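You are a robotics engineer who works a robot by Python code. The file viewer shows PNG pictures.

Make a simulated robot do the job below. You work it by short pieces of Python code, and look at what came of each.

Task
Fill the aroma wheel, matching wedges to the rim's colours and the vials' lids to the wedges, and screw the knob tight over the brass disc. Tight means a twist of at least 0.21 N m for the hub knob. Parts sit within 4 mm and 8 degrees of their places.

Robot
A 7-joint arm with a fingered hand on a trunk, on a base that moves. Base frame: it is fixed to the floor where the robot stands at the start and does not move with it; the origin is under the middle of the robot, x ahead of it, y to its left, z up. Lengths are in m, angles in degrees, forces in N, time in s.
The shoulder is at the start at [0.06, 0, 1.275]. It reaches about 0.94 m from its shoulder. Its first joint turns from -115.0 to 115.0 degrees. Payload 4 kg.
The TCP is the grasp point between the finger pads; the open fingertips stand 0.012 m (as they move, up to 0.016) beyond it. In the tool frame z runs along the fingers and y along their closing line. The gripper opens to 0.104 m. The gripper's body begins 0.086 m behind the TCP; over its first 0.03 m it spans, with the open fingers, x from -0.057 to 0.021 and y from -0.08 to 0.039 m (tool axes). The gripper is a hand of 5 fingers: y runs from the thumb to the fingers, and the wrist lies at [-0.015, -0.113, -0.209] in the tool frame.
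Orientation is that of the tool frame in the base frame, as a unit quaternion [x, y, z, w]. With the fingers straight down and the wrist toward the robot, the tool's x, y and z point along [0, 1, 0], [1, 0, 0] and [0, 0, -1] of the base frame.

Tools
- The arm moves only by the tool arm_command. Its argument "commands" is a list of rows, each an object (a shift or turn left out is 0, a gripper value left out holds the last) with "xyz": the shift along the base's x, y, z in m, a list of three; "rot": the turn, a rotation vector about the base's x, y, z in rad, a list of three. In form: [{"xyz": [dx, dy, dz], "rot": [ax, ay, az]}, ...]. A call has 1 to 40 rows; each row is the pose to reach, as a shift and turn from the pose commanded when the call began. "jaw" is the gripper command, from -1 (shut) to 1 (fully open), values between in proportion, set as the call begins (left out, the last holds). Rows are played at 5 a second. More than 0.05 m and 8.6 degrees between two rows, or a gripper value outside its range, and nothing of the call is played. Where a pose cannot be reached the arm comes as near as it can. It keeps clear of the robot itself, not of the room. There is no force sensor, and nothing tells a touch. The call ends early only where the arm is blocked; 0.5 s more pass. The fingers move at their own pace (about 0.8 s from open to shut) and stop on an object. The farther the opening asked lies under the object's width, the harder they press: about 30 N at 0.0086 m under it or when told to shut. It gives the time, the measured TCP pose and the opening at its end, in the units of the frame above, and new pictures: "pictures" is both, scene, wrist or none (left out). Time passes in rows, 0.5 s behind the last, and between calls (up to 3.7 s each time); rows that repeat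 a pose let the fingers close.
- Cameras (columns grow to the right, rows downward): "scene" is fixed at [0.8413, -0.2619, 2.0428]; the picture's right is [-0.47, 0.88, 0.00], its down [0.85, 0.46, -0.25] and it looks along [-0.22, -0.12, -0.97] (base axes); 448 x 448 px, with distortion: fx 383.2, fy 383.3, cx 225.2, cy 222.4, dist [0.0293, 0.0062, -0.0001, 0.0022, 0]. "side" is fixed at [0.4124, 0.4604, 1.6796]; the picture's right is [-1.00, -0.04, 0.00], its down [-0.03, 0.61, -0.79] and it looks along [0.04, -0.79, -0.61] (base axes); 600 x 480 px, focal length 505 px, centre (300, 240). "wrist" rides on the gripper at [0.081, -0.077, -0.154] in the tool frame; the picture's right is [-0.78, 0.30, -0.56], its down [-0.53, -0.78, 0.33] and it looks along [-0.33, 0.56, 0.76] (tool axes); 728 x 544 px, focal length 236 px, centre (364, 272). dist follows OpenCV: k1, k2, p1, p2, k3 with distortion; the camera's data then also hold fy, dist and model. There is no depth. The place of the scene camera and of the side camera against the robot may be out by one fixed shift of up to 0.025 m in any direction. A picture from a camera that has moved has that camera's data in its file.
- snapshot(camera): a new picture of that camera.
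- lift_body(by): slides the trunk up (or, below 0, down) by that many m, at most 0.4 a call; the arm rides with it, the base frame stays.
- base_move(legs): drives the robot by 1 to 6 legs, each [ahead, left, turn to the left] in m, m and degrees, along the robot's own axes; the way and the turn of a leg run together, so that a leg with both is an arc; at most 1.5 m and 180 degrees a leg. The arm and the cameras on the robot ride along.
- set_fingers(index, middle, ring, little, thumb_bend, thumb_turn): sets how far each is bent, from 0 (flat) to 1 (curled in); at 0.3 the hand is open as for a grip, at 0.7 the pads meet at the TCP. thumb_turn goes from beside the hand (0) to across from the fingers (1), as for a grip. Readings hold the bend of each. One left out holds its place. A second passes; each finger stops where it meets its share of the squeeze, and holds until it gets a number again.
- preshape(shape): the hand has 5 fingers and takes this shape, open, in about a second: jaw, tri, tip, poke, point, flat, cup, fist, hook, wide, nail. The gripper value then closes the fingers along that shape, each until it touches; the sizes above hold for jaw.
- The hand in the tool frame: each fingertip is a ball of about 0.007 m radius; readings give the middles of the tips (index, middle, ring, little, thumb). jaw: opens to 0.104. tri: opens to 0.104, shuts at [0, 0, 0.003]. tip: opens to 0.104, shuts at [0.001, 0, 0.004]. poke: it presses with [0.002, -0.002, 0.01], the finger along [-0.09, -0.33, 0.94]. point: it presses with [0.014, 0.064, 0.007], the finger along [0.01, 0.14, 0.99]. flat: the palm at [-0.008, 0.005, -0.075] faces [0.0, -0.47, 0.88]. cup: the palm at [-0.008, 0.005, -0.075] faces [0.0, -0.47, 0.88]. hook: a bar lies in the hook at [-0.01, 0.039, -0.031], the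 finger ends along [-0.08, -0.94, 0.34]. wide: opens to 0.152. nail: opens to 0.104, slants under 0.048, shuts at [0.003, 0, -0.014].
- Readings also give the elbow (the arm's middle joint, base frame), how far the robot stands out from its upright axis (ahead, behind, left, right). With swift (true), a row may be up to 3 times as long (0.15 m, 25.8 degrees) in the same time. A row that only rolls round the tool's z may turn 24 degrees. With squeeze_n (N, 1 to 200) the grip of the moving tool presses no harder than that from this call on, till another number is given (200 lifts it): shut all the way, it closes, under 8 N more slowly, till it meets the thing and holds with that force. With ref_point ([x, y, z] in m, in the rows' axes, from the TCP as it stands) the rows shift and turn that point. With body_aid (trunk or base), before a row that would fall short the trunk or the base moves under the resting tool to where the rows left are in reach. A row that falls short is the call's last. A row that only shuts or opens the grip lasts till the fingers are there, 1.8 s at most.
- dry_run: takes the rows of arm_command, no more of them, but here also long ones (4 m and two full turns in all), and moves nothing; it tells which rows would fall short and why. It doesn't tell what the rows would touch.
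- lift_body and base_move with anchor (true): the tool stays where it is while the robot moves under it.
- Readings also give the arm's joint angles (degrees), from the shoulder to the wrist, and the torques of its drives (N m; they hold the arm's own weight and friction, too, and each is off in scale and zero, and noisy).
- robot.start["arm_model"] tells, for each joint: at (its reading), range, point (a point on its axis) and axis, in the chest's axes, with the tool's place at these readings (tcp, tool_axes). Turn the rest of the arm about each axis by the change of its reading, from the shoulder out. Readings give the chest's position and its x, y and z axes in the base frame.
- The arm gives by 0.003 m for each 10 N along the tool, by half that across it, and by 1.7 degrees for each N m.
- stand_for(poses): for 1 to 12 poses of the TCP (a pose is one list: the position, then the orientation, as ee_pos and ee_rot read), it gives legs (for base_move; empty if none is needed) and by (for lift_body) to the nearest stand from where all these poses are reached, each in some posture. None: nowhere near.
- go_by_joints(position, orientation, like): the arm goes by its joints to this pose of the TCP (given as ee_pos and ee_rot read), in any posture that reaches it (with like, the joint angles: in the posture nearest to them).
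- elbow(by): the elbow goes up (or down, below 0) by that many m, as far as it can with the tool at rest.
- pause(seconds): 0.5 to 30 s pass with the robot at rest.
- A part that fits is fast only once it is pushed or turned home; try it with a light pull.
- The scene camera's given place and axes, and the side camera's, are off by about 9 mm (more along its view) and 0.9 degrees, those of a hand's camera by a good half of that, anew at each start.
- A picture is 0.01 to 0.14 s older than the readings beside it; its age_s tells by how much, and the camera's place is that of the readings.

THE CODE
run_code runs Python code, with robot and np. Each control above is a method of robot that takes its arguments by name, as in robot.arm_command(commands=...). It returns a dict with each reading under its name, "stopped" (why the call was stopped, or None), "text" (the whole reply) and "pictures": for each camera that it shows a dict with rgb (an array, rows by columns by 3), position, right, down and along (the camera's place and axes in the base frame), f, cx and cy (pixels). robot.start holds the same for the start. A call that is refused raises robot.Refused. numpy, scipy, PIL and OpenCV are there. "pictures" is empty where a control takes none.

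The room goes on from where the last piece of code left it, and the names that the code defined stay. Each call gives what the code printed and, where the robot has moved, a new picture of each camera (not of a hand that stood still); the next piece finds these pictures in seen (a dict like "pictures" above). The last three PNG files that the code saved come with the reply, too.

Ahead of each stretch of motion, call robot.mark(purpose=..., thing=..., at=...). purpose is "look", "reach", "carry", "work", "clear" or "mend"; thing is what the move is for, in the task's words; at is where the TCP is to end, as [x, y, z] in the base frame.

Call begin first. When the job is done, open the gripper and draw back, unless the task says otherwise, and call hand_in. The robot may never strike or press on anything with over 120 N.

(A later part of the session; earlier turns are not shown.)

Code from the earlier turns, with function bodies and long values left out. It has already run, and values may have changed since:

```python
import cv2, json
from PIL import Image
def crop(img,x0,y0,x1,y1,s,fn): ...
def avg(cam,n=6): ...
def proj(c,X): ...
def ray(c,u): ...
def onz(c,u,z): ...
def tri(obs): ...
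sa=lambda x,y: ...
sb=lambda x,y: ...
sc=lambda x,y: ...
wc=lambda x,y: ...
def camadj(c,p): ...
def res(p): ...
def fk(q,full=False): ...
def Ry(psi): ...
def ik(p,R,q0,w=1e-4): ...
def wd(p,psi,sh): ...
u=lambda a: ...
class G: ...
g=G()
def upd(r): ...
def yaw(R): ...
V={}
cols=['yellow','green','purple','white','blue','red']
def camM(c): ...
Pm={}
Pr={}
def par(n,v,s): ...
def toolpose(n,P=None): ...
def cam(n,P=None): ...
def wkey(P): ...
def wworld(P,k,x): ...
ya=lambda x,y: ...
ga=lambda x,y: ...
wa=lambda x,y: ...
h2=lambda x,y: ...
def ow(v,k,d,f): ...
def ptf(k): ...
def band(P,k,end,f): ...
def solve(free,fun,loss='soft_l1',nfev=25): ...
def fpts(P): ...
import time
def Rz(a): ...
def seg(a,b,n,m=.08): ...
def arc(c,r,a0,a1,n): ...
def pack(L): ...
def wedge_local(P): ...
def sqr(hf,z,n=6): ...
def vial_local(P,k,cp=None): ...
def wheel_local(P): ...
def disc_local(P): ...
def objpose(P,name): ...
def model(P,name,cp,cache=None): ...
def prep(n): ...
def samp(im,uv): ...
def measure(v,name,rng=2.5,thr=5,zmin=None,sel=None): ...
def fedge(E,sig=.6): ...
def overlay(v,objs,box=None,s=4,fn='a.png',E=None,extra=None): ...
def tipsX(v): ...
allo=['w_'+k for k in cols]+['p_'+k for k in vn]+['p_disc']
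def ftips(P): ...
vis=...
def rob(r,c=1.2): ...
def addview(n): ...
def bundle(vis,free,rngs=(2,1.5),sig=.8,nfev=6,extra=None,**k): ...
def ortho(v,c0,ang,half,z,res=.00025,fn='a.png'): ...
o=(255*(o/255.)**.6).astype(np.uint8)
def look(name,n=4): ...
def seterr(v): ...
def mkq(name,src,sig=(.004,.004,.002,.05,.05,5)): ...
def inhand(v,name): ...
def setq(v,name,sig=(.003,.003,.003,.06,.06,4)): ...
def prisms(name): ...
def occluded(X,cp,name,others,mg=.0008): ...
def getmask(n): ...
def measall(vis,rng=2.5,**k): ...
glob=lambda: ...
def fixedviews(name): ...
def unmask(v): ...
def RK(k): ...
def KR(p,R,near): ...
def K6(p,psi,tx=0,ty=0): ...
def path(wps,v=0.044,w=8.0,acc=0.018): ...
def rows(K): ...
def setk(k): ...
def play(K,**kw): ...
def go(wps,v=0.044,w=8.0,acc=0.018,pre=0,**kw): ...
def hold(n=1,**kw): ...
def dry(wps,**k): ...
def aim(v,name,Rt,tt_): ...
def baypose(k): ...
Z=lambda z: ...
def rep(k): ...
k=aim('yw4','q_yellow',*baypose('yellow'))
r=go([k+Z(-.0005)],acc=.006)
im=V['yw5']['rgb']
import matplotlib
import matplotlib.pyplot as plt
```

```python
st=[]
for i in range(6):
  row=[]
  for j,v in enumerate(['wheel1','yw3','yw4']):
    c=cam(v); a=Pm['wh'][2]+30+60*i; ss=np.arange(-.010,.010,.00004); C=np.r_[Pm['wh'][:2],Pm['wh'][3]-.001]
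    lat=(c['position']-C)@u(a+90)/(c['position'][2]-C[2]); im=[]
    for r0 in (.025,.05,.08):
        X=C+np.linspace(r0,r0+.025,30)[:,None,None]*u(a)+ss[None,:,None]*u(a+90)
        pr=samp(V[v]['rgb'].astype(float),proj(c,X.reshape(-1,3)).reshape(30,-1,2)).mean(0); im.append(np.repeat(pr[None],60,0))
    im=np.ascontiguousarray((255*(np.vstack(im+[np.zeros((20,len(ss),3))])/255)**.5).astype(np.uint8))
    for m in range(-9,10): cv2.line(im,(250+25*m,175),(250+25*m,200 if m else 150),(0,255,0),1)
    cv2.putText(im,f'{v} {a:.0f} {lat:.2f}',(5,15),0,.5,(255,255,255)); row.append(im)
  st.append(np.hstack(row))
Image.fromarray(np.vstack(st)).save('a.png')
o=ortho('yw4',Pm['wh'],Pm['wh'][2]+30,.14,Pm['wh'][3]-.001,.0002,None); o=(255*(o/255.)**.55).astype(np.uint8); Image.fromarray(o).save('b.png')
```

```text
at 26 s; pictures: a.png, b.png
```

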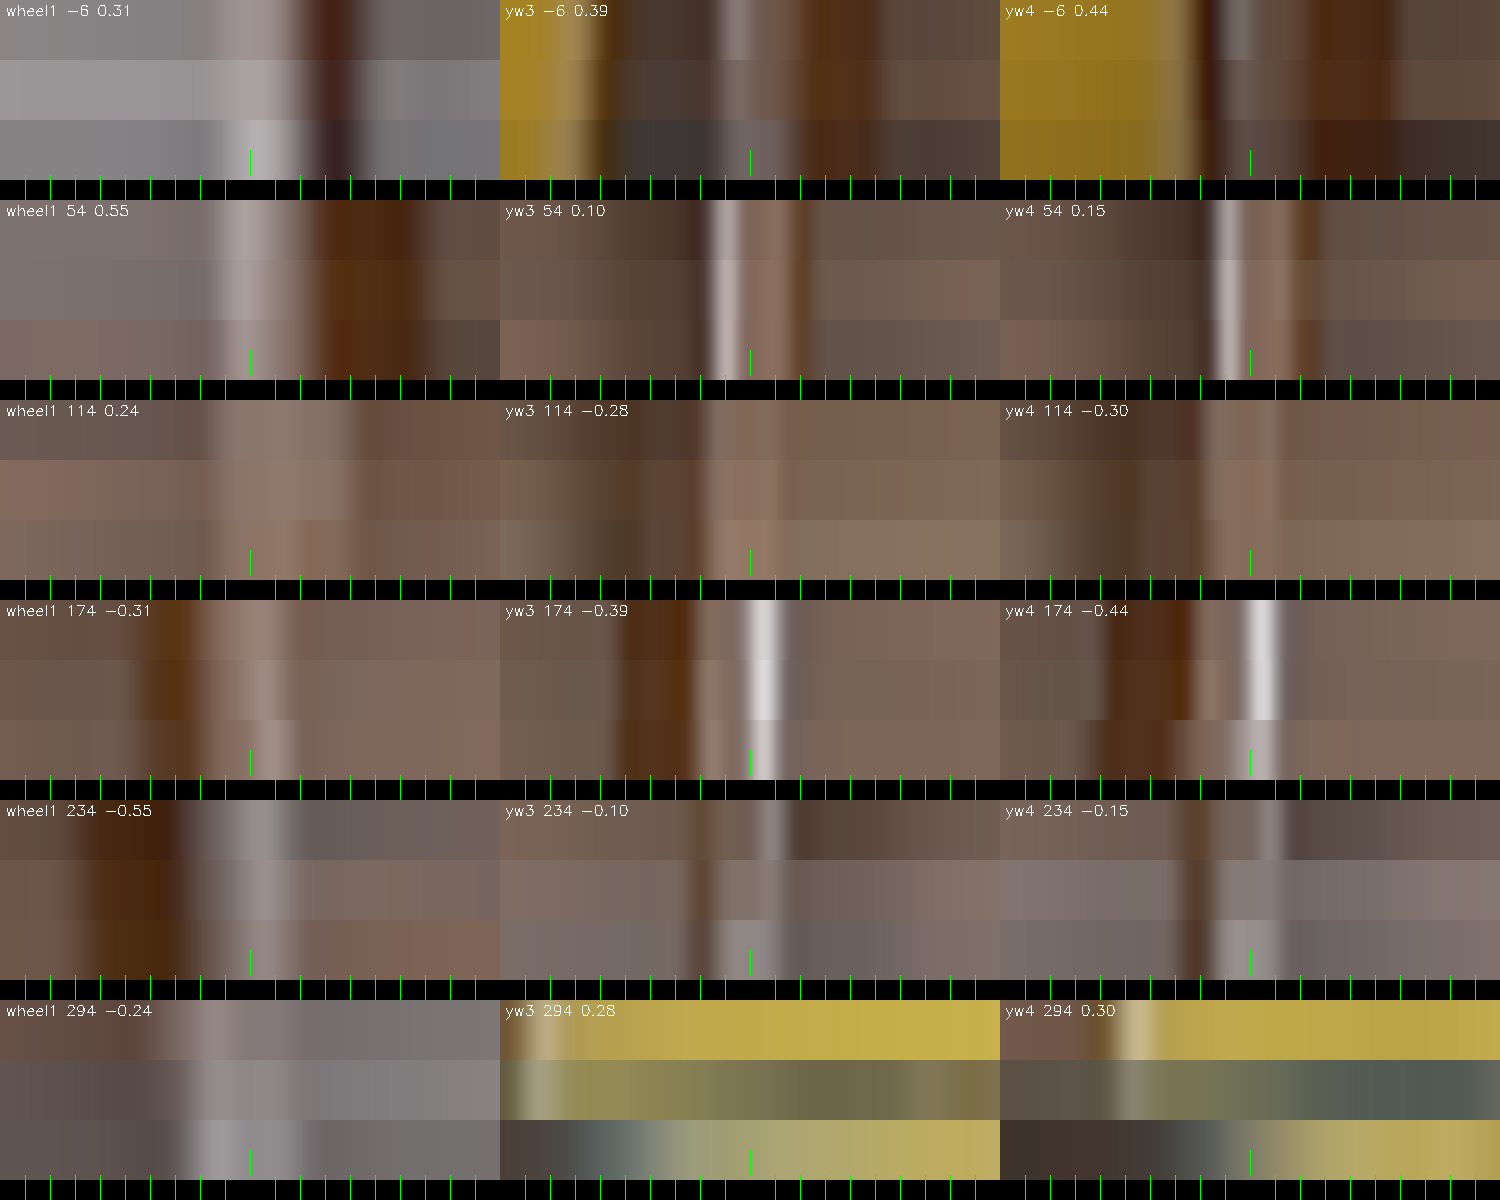

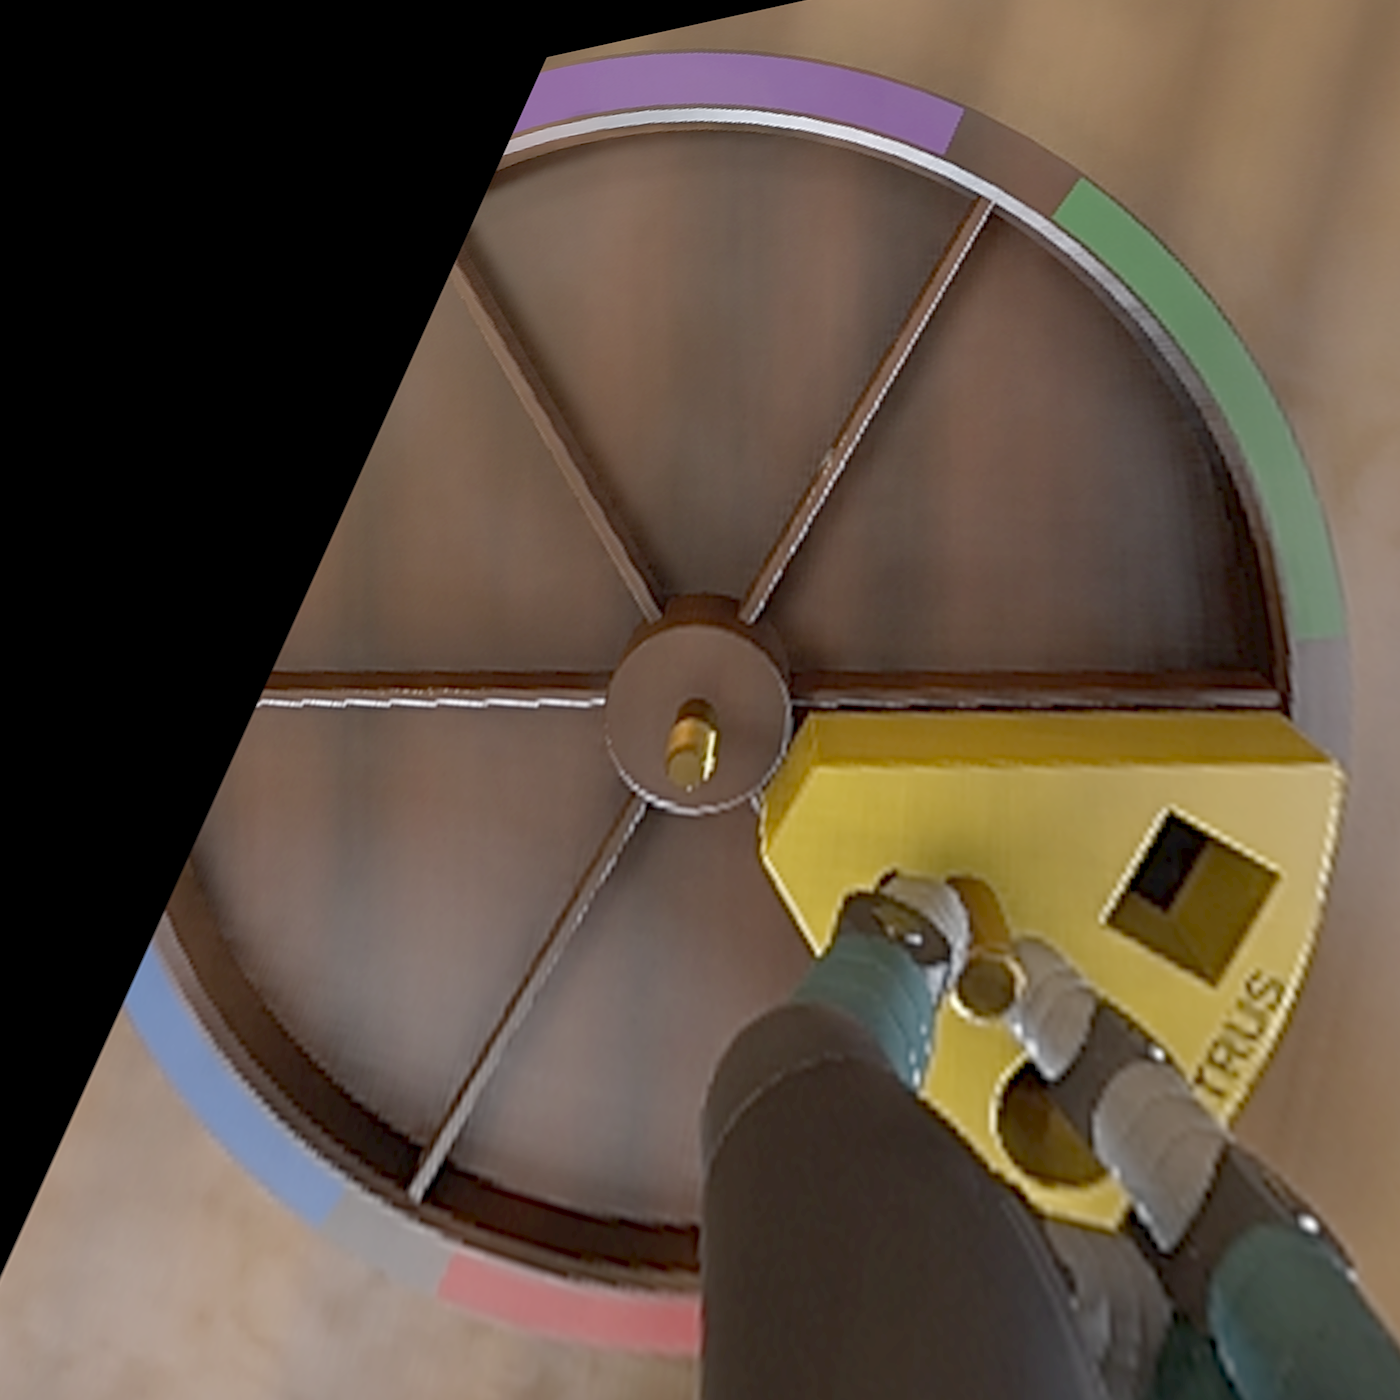

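```python
sh_=0.1149-Pm['wd'][0]
for i in(0,2,4,7): Pm['wd'][i]+=sh_
Pm['wd'][1]+=sh_/2; Pr['wd']=(Pm['wd'].copy(),np.array([1e-6]+[.002]*10)); print(Pm['wd'])
par('zf',.9154,.002)
p,R=toolpose('yw5'); Ro,t=objpose(Pm,'q_yellow'); Rt,tt_=baypose('yellow'); D=Rt@Ro.T
e=np.array([-.0002,.0015,.0015])
k=KR(tt_+D@(p-t)-e,D@g.cR,g.cpsi); print(k,g.k)
robot.mark(purpose="mend",thing="yellow wedge",at=k[:3].tolist())
r=go([g.k+Z(.008),k+Z(.0125)],acc=.008)
def fitheld(v,k,static=('wh',),zmin=None,rngs=(4,3,2,1.5)):
    q='q_'+k; look(v); setq(v,q,sig=(.003,.003,.002,.1,.1,4)); fixedviews(v)
    if k in cols: unmask(v)
    bundle({v:[q,*static],'D'+v:[q],'S'+v:[q]},[q,'v_'+v],rngs,zmin=zmin); seterr(v); h0=g.ht.copy(); inhand(v,q); print('inhand',(g.ht*1e3).round(1),'was',(h0*1e3).round(1))
fitheld('yw6','yellow'); rep('yellow')
overlay('yw6',['q_yellow','wh'],(270,220,420,420),7,'a.png')
```

```text
[0.1149 0.0022 0.0207 0.0194 0.0562 0.0061 0.0166 0.0901 0.022  0.0122 0.0115]
[  0.6524  -0.7814   0.9451 -35.6613  -8.6045  -0.4396] [  0.6519  -0.7816   0.945  -35.1694  -2.4553  -1.7623]
t 27.0 p [ 0.6539 -0.78    0.9592] err mm [1.5 1.4 1.6] rot [0.35 0.2  0.06] w 0.0101 q [ 18.   69.3 -15.9  66.5  82.8  10.7 -81.7]
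n 583 med 0.198
tool [ 0.6526 -0.7797  0.9588] err mm [0.2 1.6 1.2] [ 0.3   0.1  -0.04]
inhand [ 2.7 -2.6 31.7] was [ 3.8 -2.7 30.8]
off (radial,lateral,z) mm [ 0.2 -0.8 11.4] tilt [-3.6 -0.7] yaw -1.47
at 27 s; pictures: scene, wrist, side, a.png
```

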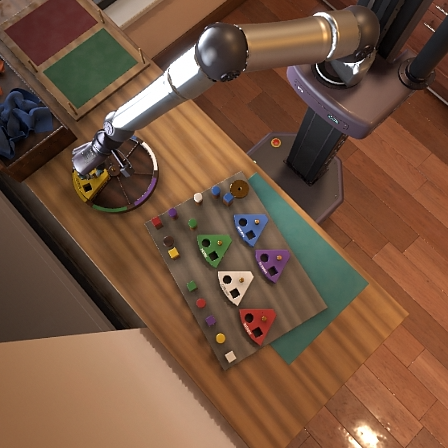

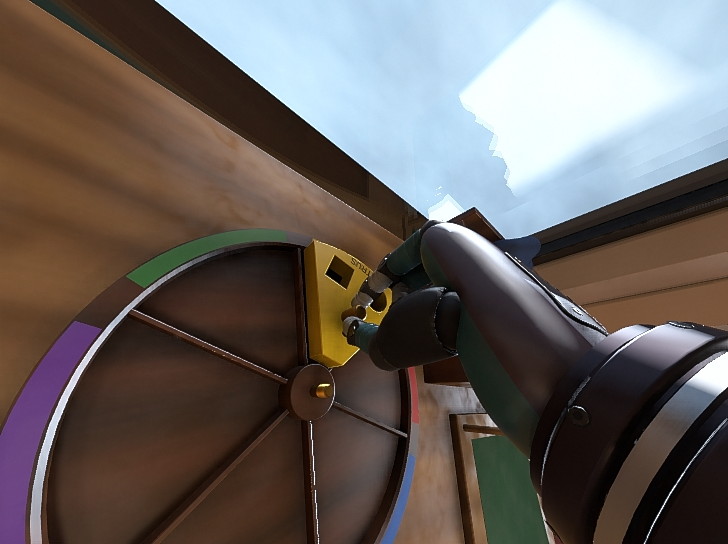

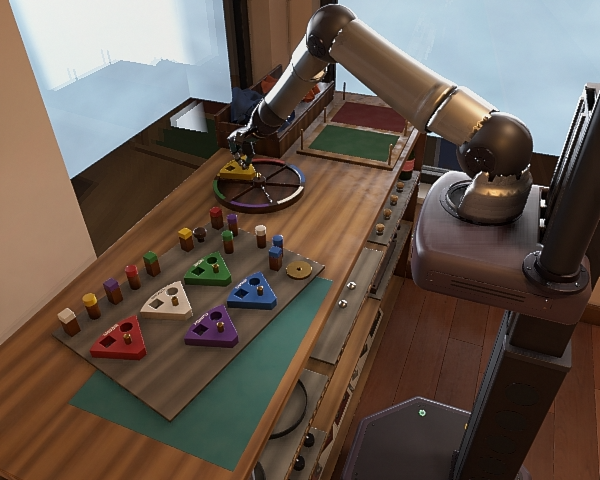

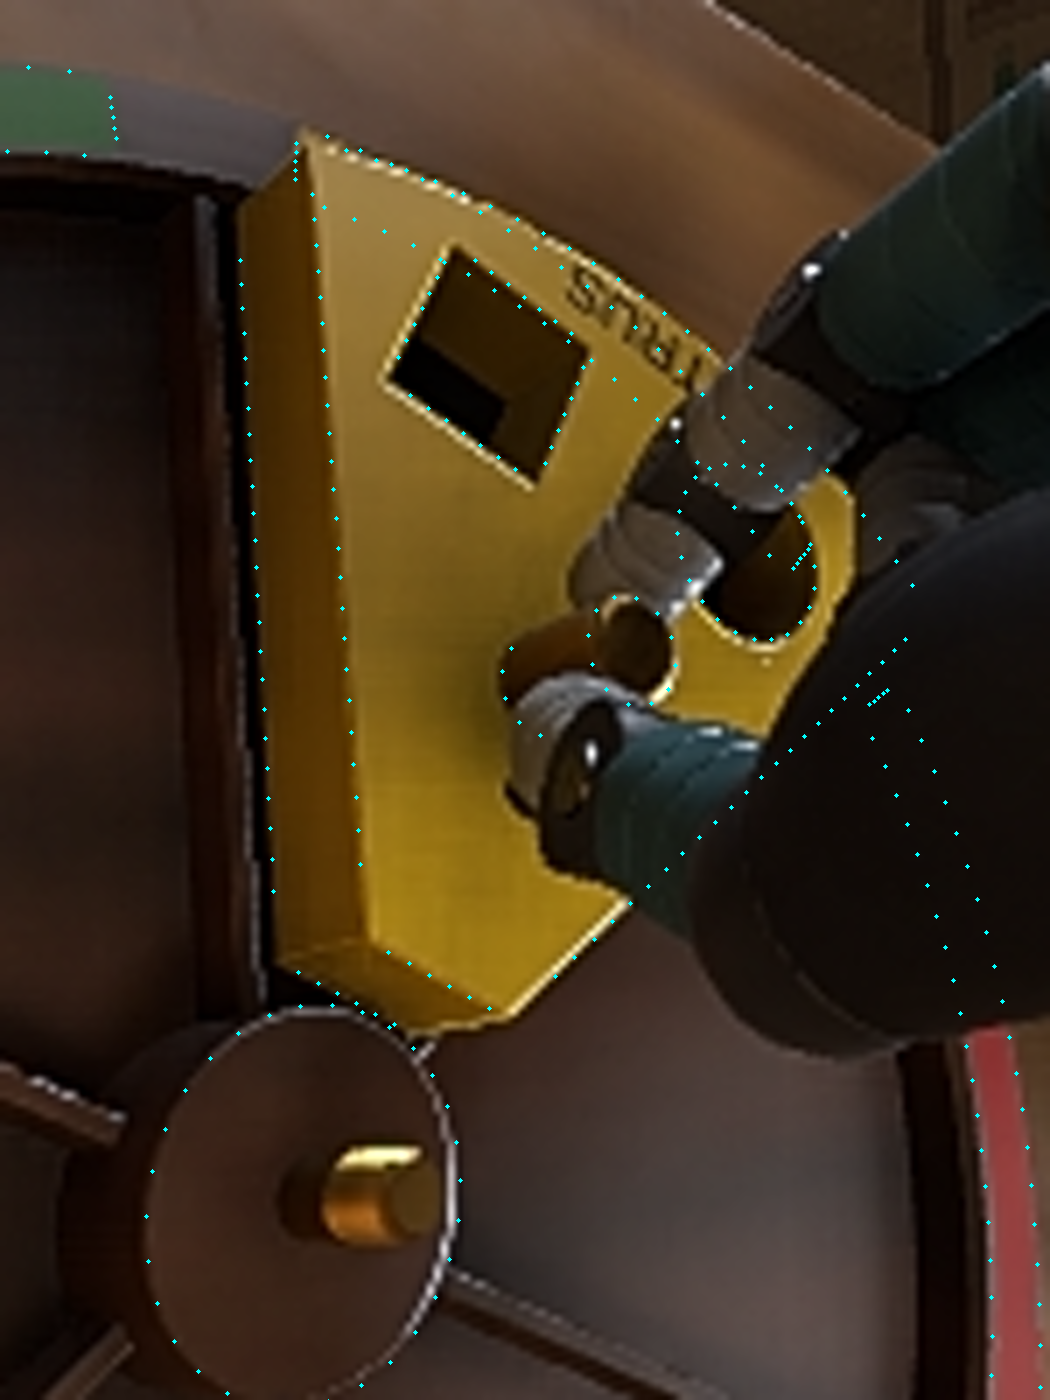

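```python
k=aim('yw6','q_yellow',*baypose('yellow')); print(k)
k1=k+Z(.0112); k1[4:]=(k[4:]*2+g.k[4:])/3
r=go([k1,k+Z(.0055)],acc=.004)
fitheld('yw7','yellow',zmin=.926); rep('yellow'); print(r['joint torques'])
overlay('yw7',['q_yellow','wh'],(270,220,420,420),7,'a.png')
```

```text
[  0.6519  -0.7824   0.9461 -34.3147  -5.2098  -2.084 ]
t 28.4 p [ 0.6522 -0.7808  0.9528] err mm [0.3 1.6 1.2] rot [ 0.03  0.12 -0.1 ] w 0.0102 q [ 19.7  70.6 -16.1  64.4  81.1  15.4 -79.7]
n 512 med 0.186
tool [ 0.6517 -0.7806  0.9528] err mm [-0.2  1.8  1.2] [ 0.12  0.21 -0.08]
inhand [ 2.2 -0.9 32. ] was [ 2.7 -2.6 31.7]
off (radial,lateral,z) mm [ 1.4 -0.7  5.3] tilt [-0.5 -4.6] yaw -0.04
[-2.73, -23.95, -1.12, -8.1, 0.42, 0.22, -0.14]
at 28 s; pictures: scene, wrist, side, a.png
```

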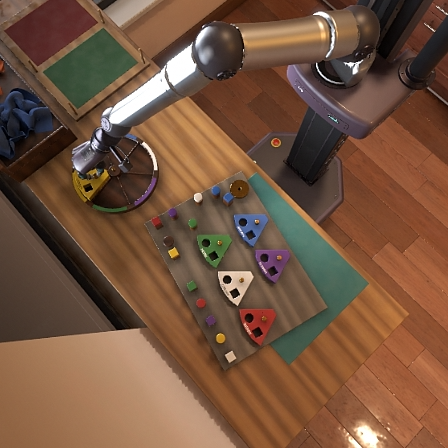

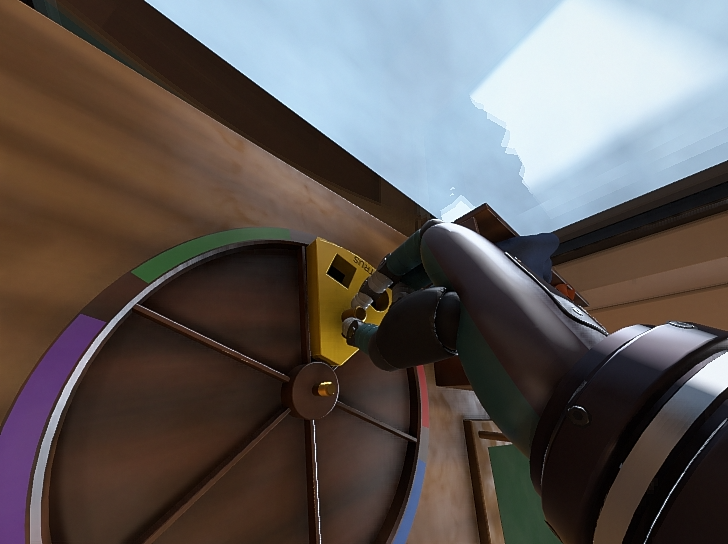

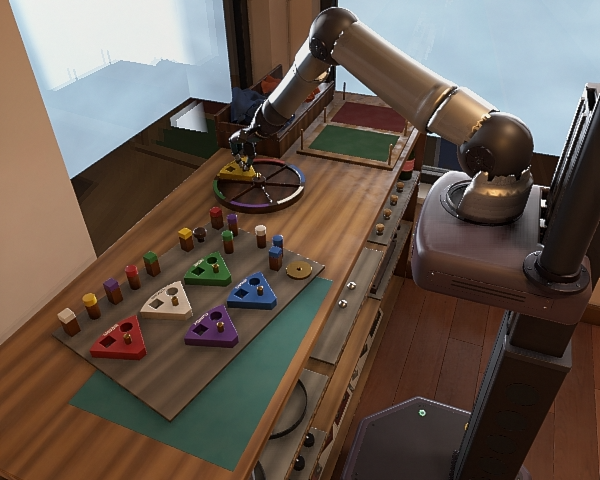

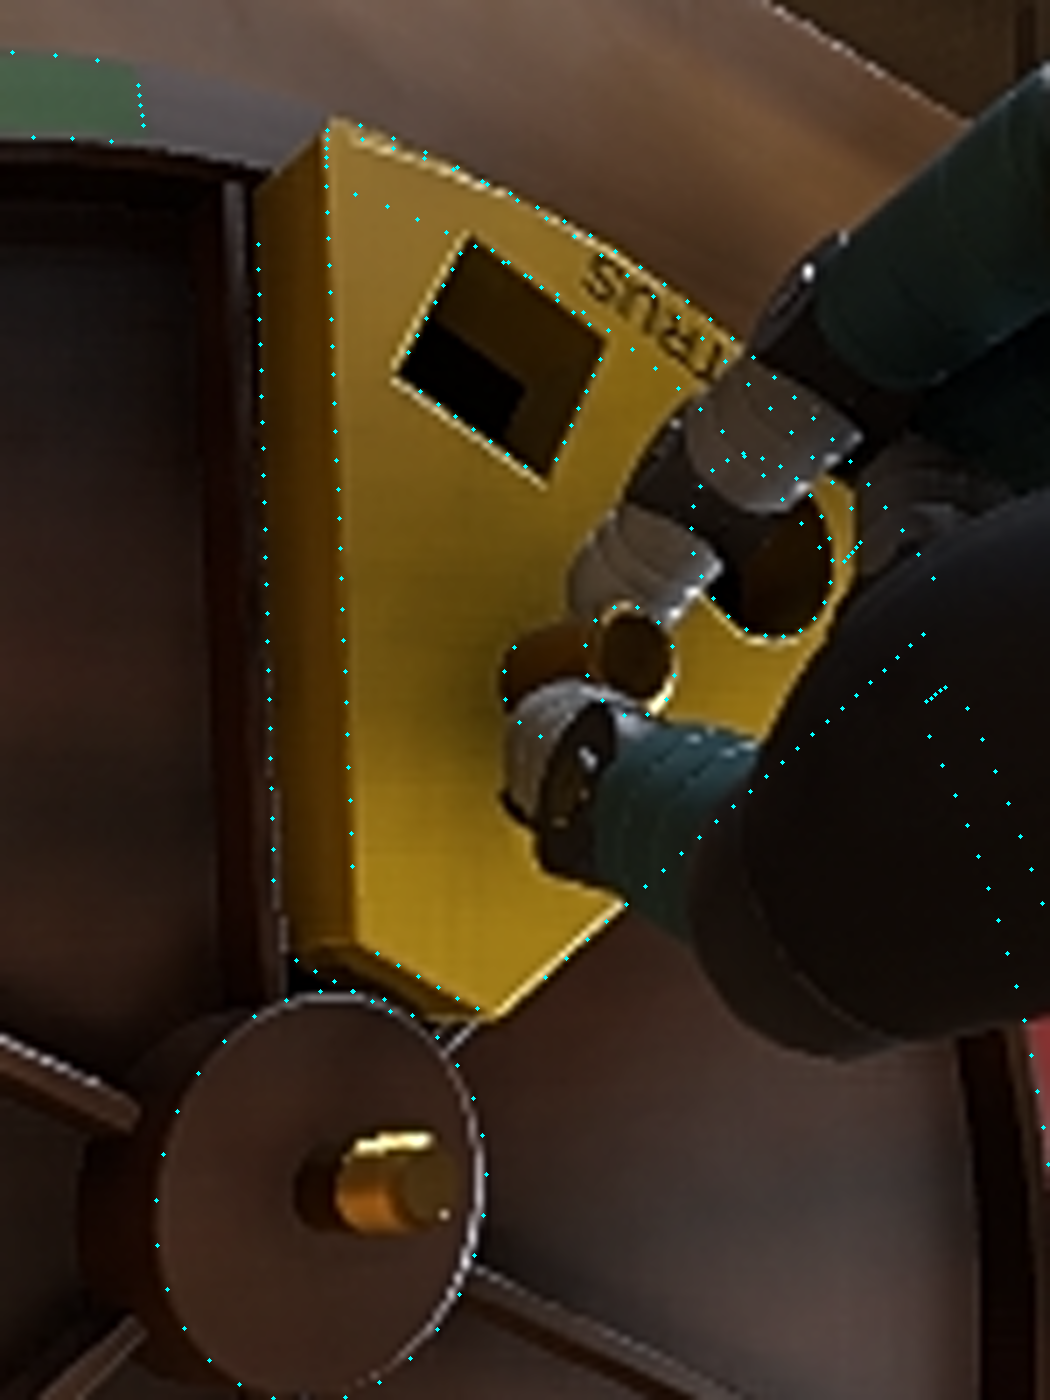

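```python
a=Pm['wh'][2]; W6=lambda r_,l_,z_,a: np.r_[r_*u(a)+l_*u(a+90)+[0,0,z_],0,0,0]*1e-3
k0=g.k.copy()
r=go([k0+W6(-1.6,.5,-.3,a),k0+W6(-.3,.5,-4.5,a)],acc=.003)
fitheld('yw8','yellow',zmin=.926); rep('yellow'); print(r['joint torques'])
overlay('yw8',['q_yellow','wh'],(270,220,420,420),7,'a.png')
```

```text
t 29.4 p [ 0.6533 -0.78    0.9488] err mm [1.3 1.9 1.7] rot [ 0.18  0.07 -0.09] w 0.0101 q [ 20.   71.  -15.4  64.3  81.7  14.9 -80.6]
n 517 med 0.189
tool [ 0.6523 -0.7799  0.9485] err mm [0.4 2.  1.3] [ 0.11  0.19 -0.09]
inhand [ 2.4 -1.6 32.4] was [ 2.2 -0.9 32. ]
off (radial,lateral,z) mm [0.8 0.4 0.6] tilt [-0.2 -2.8] yaw -0.22
[-1.25, -24.1, -1.37, -7.27, 0.4, -0.02, -0.25]
at 29 s; pictures: scene, wrist, side, a.png
```

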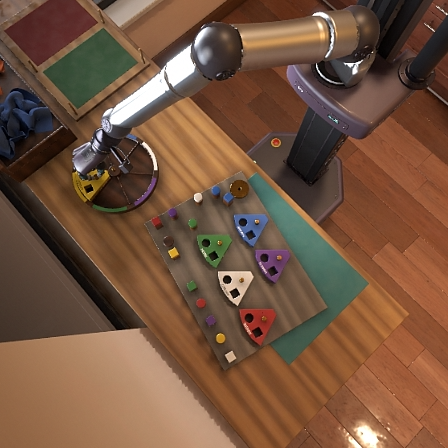

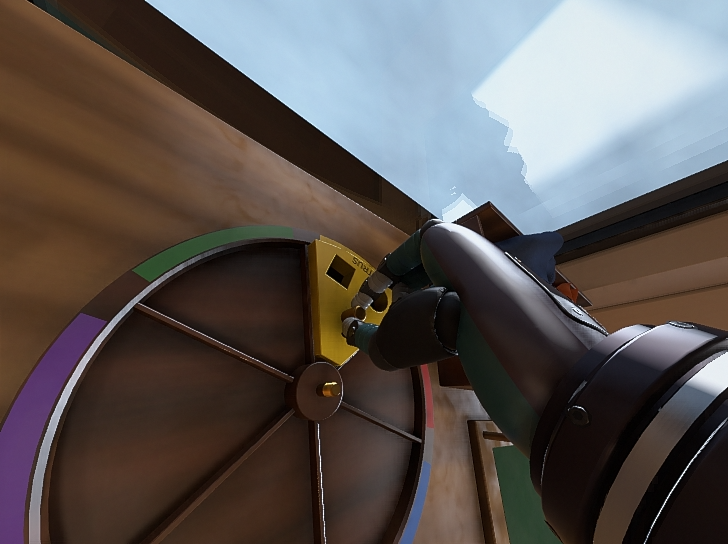

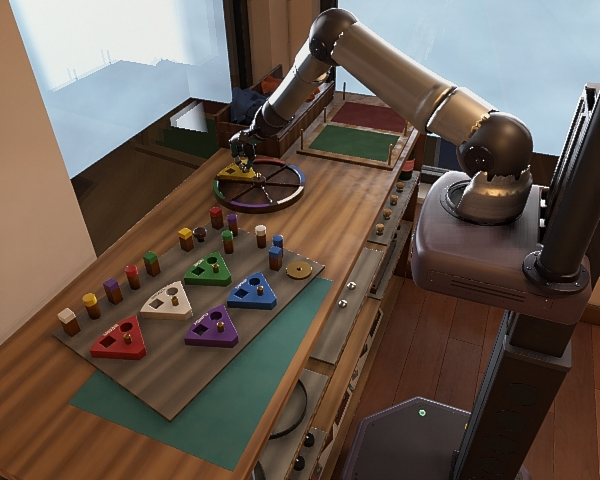

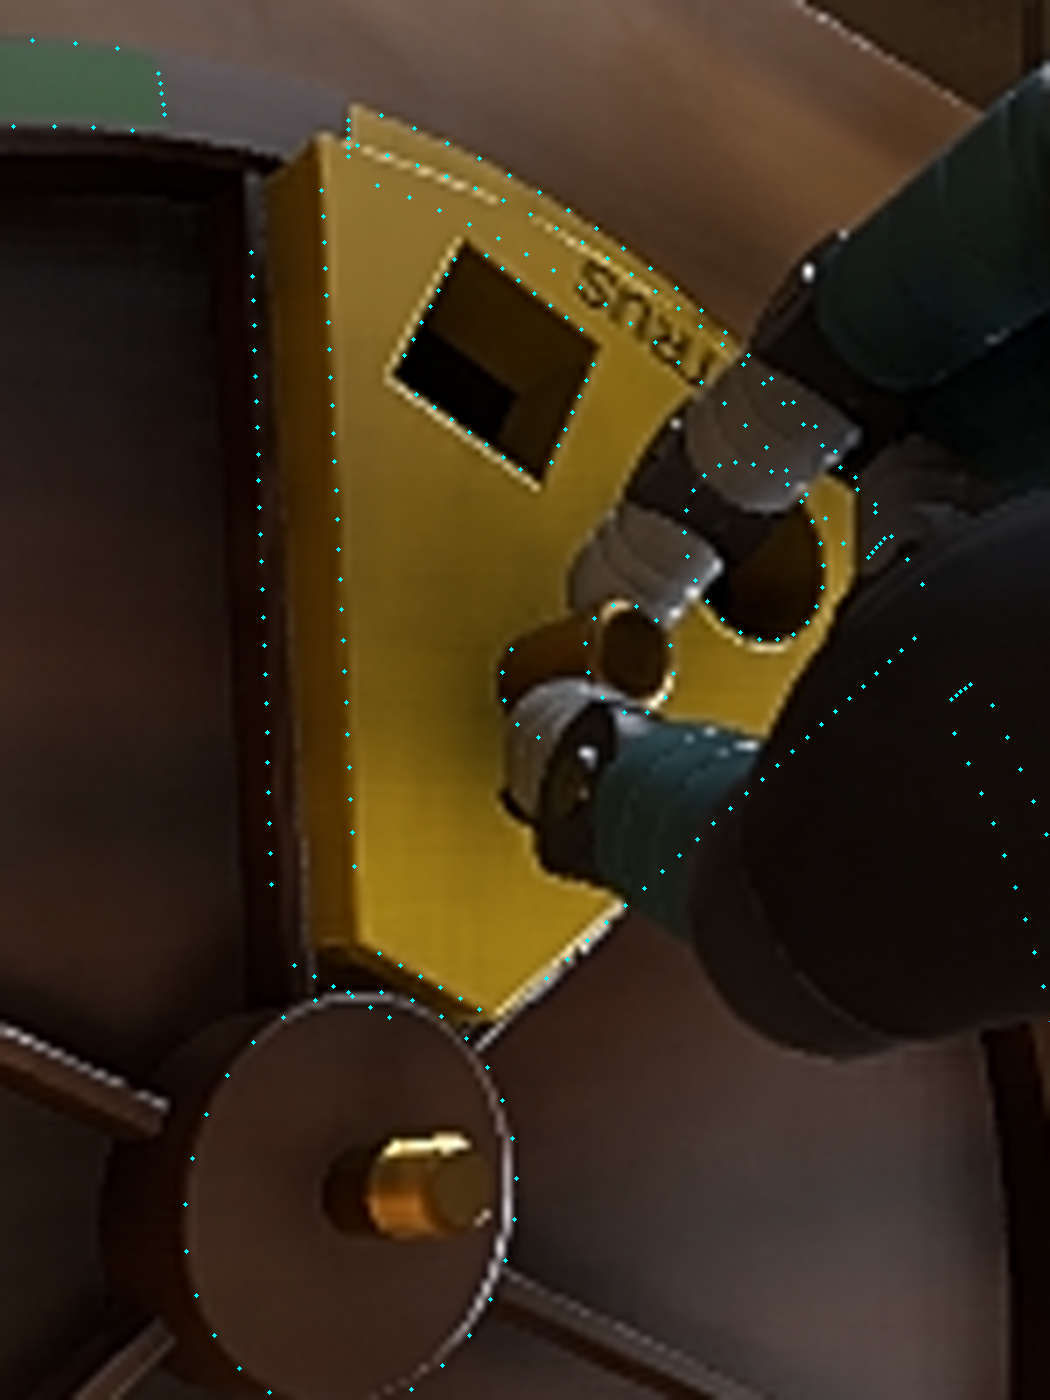

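```python
robot.mark(purpose="clear",thing="yellow wedge",at=(g.cp+[0,0,.05]).tolist())
r=hold(1,jaw=-0.45)
def fitfree(v,k,static=('wh',),zmin=.926):
    q='q_'+k; look(v); Pr[q]=(Pm[q].copy(),np.array([.003,.003,.003,.1,.1,4])); fixedviews(v)
    bundle({v:[q,*static],'D'+v:[q],'S'+v:[q]},[q,'v_'+v],(3,2,1.5),zmin=zmin); seterr(v)
fitfree('yw9','yellow'); rep('yellow')
overlay('yw9',['q_yellow','wh'],(270,220,420,420),7,'a.png',E=g.E)
def pegK(k,psi,dz=0,e=np.array([0,.0014,.0006])): return K6(np.r_[Pm['w_'+k][:2],Pm['zb']+Pm['wd'][3]+.0127+dz]-e,psi)
def overK(k,psi,z,e=np.array([0,.0016,.0013])): return K6(np.r_[baypose(k)[1][:2],z]-e,psi)
for k,p1,p2 in [('green',-32,24),('red',-32,-96),('blue',-15,-139),('purple',-70,46),('white',40,-144)]:
    print(k)
    for K in (pegK(k,p1),overK(k,p2,.948)):
        print('  wrist dist',round(wd(K[:3],K[3],np.array([.149,-.284,1.275])),3),robot.dry_run(commands=rows([g.k+Z(.07),K+Z(.07),K]))['text'].split('fingertips at')[0].strip())
```

```text
t 31.0 p [ 0.6531 -0.78    0.9488] err mm [1.1 1.9 1.7] rot [ 0.18  0.07 -0.09] w 0.0316 q [ 20.1  71.  -15.3  64.4  81.7  14.9 -80.7]
n 526 med 0.194
tool [ 0.6521 -0.7799  0.9484] err mm [0.1 2.  1.3] [ 0.09  0.17 -0.08]
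off (radial,lateral,z) mm [-0.  -0.1 -1.4] tilt [ 0.8 -1.1] yaw 0.36
green
  wrist dist 0.424 every row is in reach
  wrist dist 0.66 every row is in reach
red
  wrist dist 0.577 every row is in reach
  wrist dist 0.617 every row is in reach
blue
  wrist dist 0.315 every row is in reach
  wrist dist 0.639 every row is in reach
purple
  wrist dist 0.476 every row is in reach
  wrist dist 0.649 every row is in reach
white
  wrist dist 0.515 every row is in reach
  wrist dist 0.62 every row is in reach
at 31 s; pictures: scene, wrist, side, a.png
```

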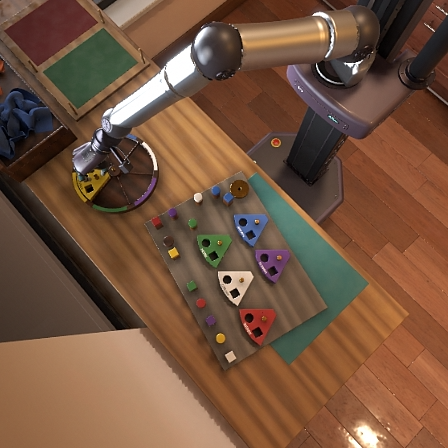

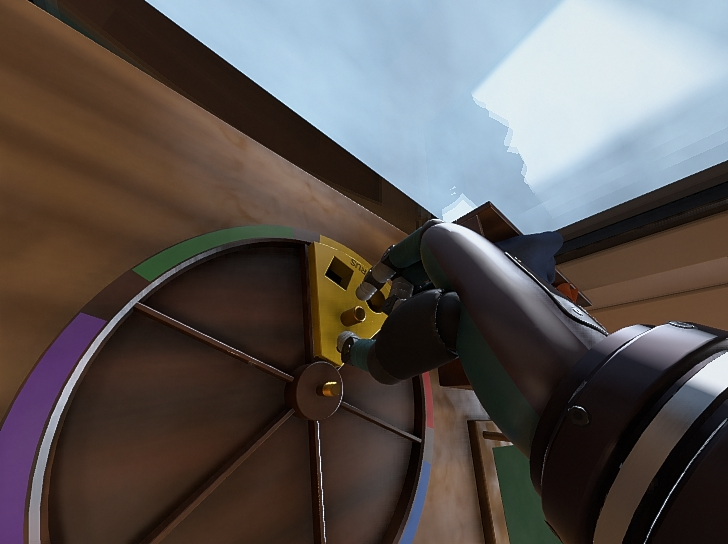

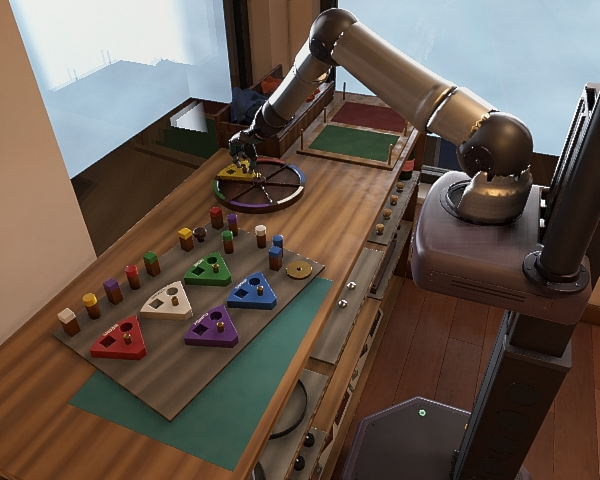

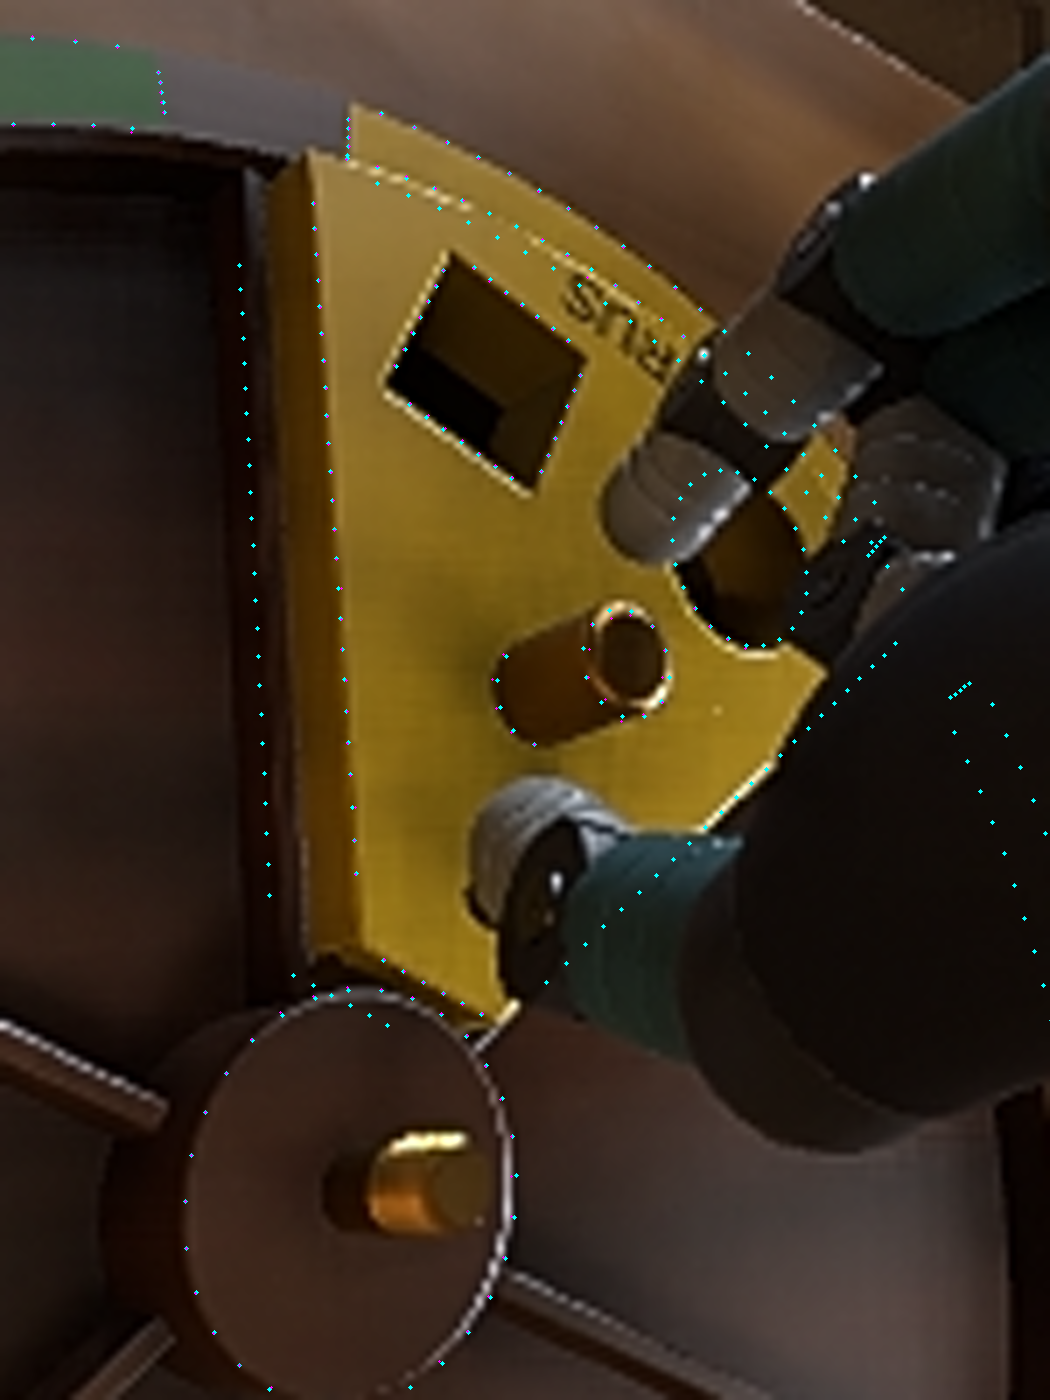

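```python
par('zf',.9141,.002)
def seat(k): q=Pm['q_'+k]; par('W_'+k,[q[0],q[1],q[5]],[.002,.002,2]); placed.append('W_'+k); onboard.remove('w_'+k)
placed=[]; onboard=list(allo)
seat('yellow'); vis['yw9']=['W_yellow','wh']; vis['yw4']=['wh']; 
def seenobjs(v,objs,maxd=.5):
    c=cam(v); out=[]
    for o in objs:
        t=objpose(Pm,o)[1].copy(); t[2]=.93; d=t-c['position']
        if d@c['along']>.03 and np.linalg.norm(d)<maxd:
            q=proj(c,t)[0]
            if -80<q[0]<560 and -20<q[1]<620: out.append(o)
    return out
def locate(v,objs=None,also=(),rngs=(4,2.5,1.5)):
    look(v); L=seenobjs(v,objs or onboard+placed+['wh']); vis[v]=L; bundle({v:L},['v_'+v,*also],rngs); seterr(v); print('dv',Pm['v_'+v][:3]*1e3); return L
del vis['yw4']
def up(z,k=None):
    k=(g.k if k is None else k).copy(); k[2]=z; return k
def lerp(a,b,f,z): k=a+(b-a)*f; k[2]=z; return k
def travel(K,z=1.005,zs=None,ze=None):
    a=g.k; d=np.linalg.norm((K-a)[:2]); f=min(.3,.04/d)
    return [up(zs or a[2]+.028),lerp(a,K,f,z),lerp(a,K,1-f,z),up(ze or K[2]+.028,K),K]
K=pegK('green',-32); robot.mark(purpose="reach",thing="green wedge",at=K[:3].tolist())
w=travel(K)
if dry(w): r=go(w)
L=locate('gw1'); p,R=toolpose('gw1'); print('peg in tool',R.T@(np.r_[Pm['w_green'][:2],.9435]-p)*1e3)
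overlay('gw1',L,(100,150,500,544),3,'a.png',extra=tipsX('gw1'))
```

```text
every row is in reach

t 35.4 p [ 0.6606 -0.3572  0.9436] err mm [3. 2. 1.] rot [ 0.06 -0.1  -0.  ] w 0.0316 q [-47.3  64.3 -39.9 105.5 143.4  13.9 -92.9]
n 977 med 0.289
tool [ 0.6582 -0.3572  0.9426] err mm [0.6 2.  0.1] [-0.02 -0.09  0.01]
dv [0.8772 0.9647 0.7375]
peg in tool [-0.8293 -0.1948 -0.8601]
at 35 s; pictures: scene, wrist, side, a.png
```

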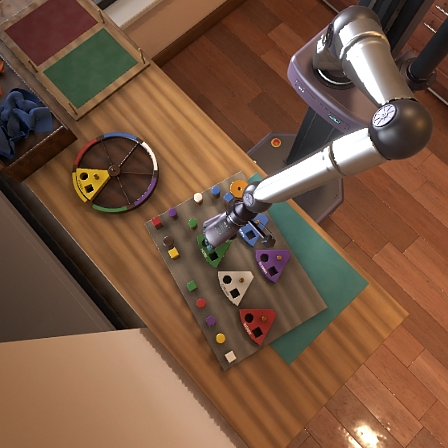

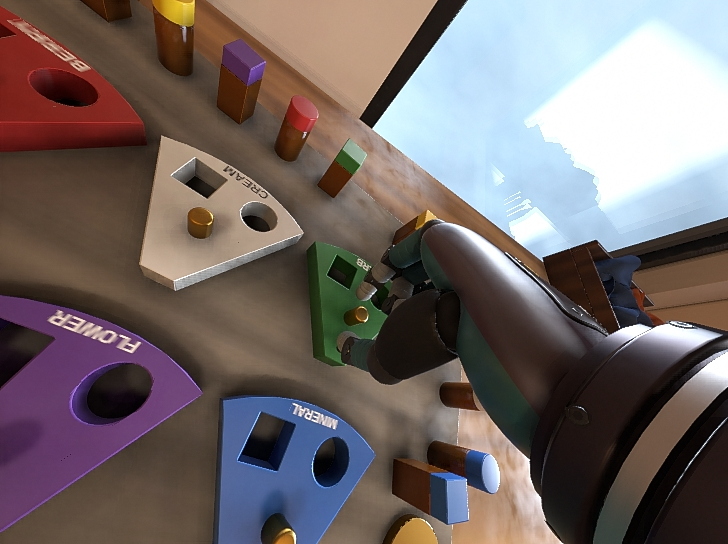

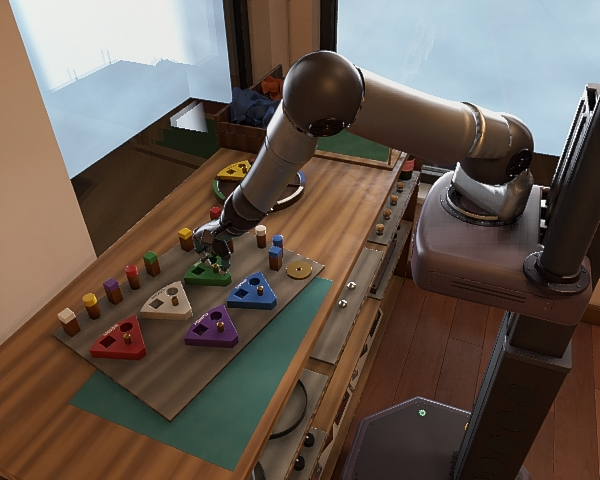

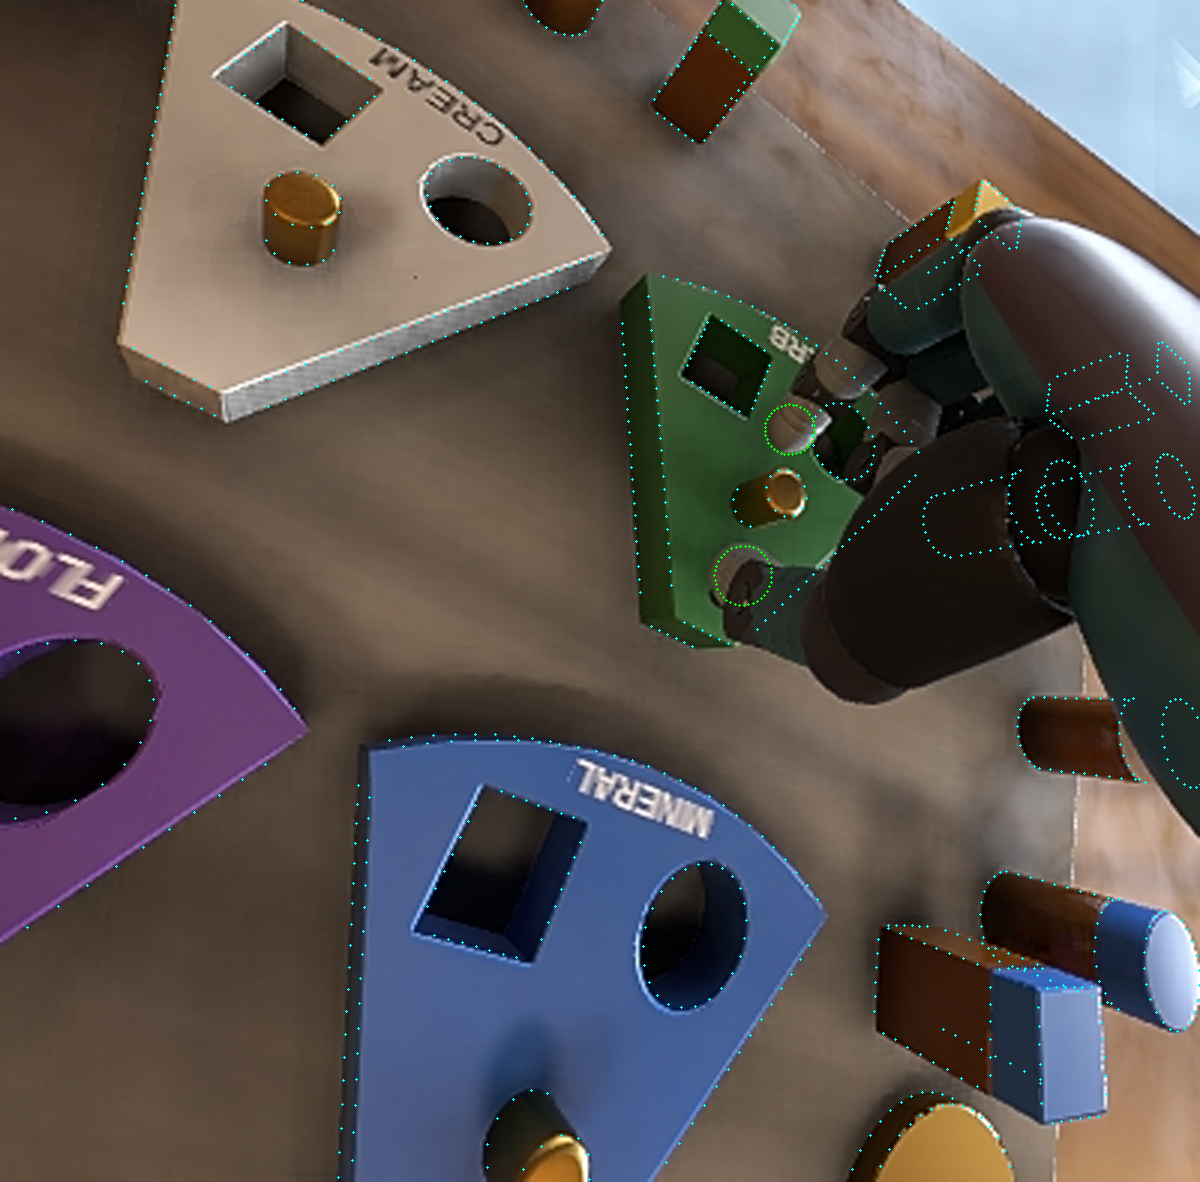

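```python
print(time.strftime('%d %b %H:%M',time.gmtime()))
def grip_wedge(k,v):
    r=hold(1,jaw=-1,squeeze_n=22); assert .007<r['gripper_width']<.014,r['gripper_width']
    mkq('q_'+k,'w_'+k); onboard.remove('w_'+k); look(v); unmask(v)
    bundle({v:['q_'+k]+seenobjs(v,onboard)},['v_'+v,'q_'+k],(3,2,1.5)); seterr(v); print(Pm['q_'+k],inhand(v,'q_'+k))
def seat(k): q=Pm['q_'+k]; par('W_'+k,[q[0],q[1],q[5]],[.002,.002,2]); placed.append('W_'+k)
def carryK(k,dpsi,z=.974):
    Rt,tt_=baypose(k); a=np.degrees(np.arctan2(Rt[1,0],Rt[0,0])); d=a-Pm['q_'+k][5]; d=dpsi+(d-dpsi+180)%360-180
    K=overK(k,g.cpsi+d,z); K[:3]+=.0015*u(a); return K
grip_wedge('green','gw2')
K=carryK('green',56); w=travel(K,1.015,zs=.985,ze=.995); print(K)
robot.mark(purpose="carry",thing="green wedge",at=[*K[:2].tolist(),.947])
if dry(w):
    r=go(w); fitheld('gw3','green',['wh']+placed); rep('green')
    overlay('gw3',['q_green','wh']+placed,(230,200,450,450),5,'a.png')
```

```text
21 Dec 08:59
t 37.5 p [ 0.6603 -0.3574  0.9437] err mm [2.7 1.8 1.1] rot [ 0.06 -0.1  -0.  ] w 0.0069 q [-47.4  64.4 -40.  105.6 143.5  14.  -92.9]
Traceback (most recent call last):
  File "code31", line 11, in <module>
    grip_wedge('green','gw2')
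    ~~~~~~~~~~^^^^^^^^^^^^^^^
  File "code31", line 4, in grip_wedge
    r=hold(1,jaw=-1,squeeze_n=22); assert .007<r['gripper_width']<.014,r['gripper_width']
                                          ^^^^^^^^^^^^^^^^^^^^^^^^^^^^
AssertionError: 0.0069
at 37 s; pictures: scene, wrist, side
```

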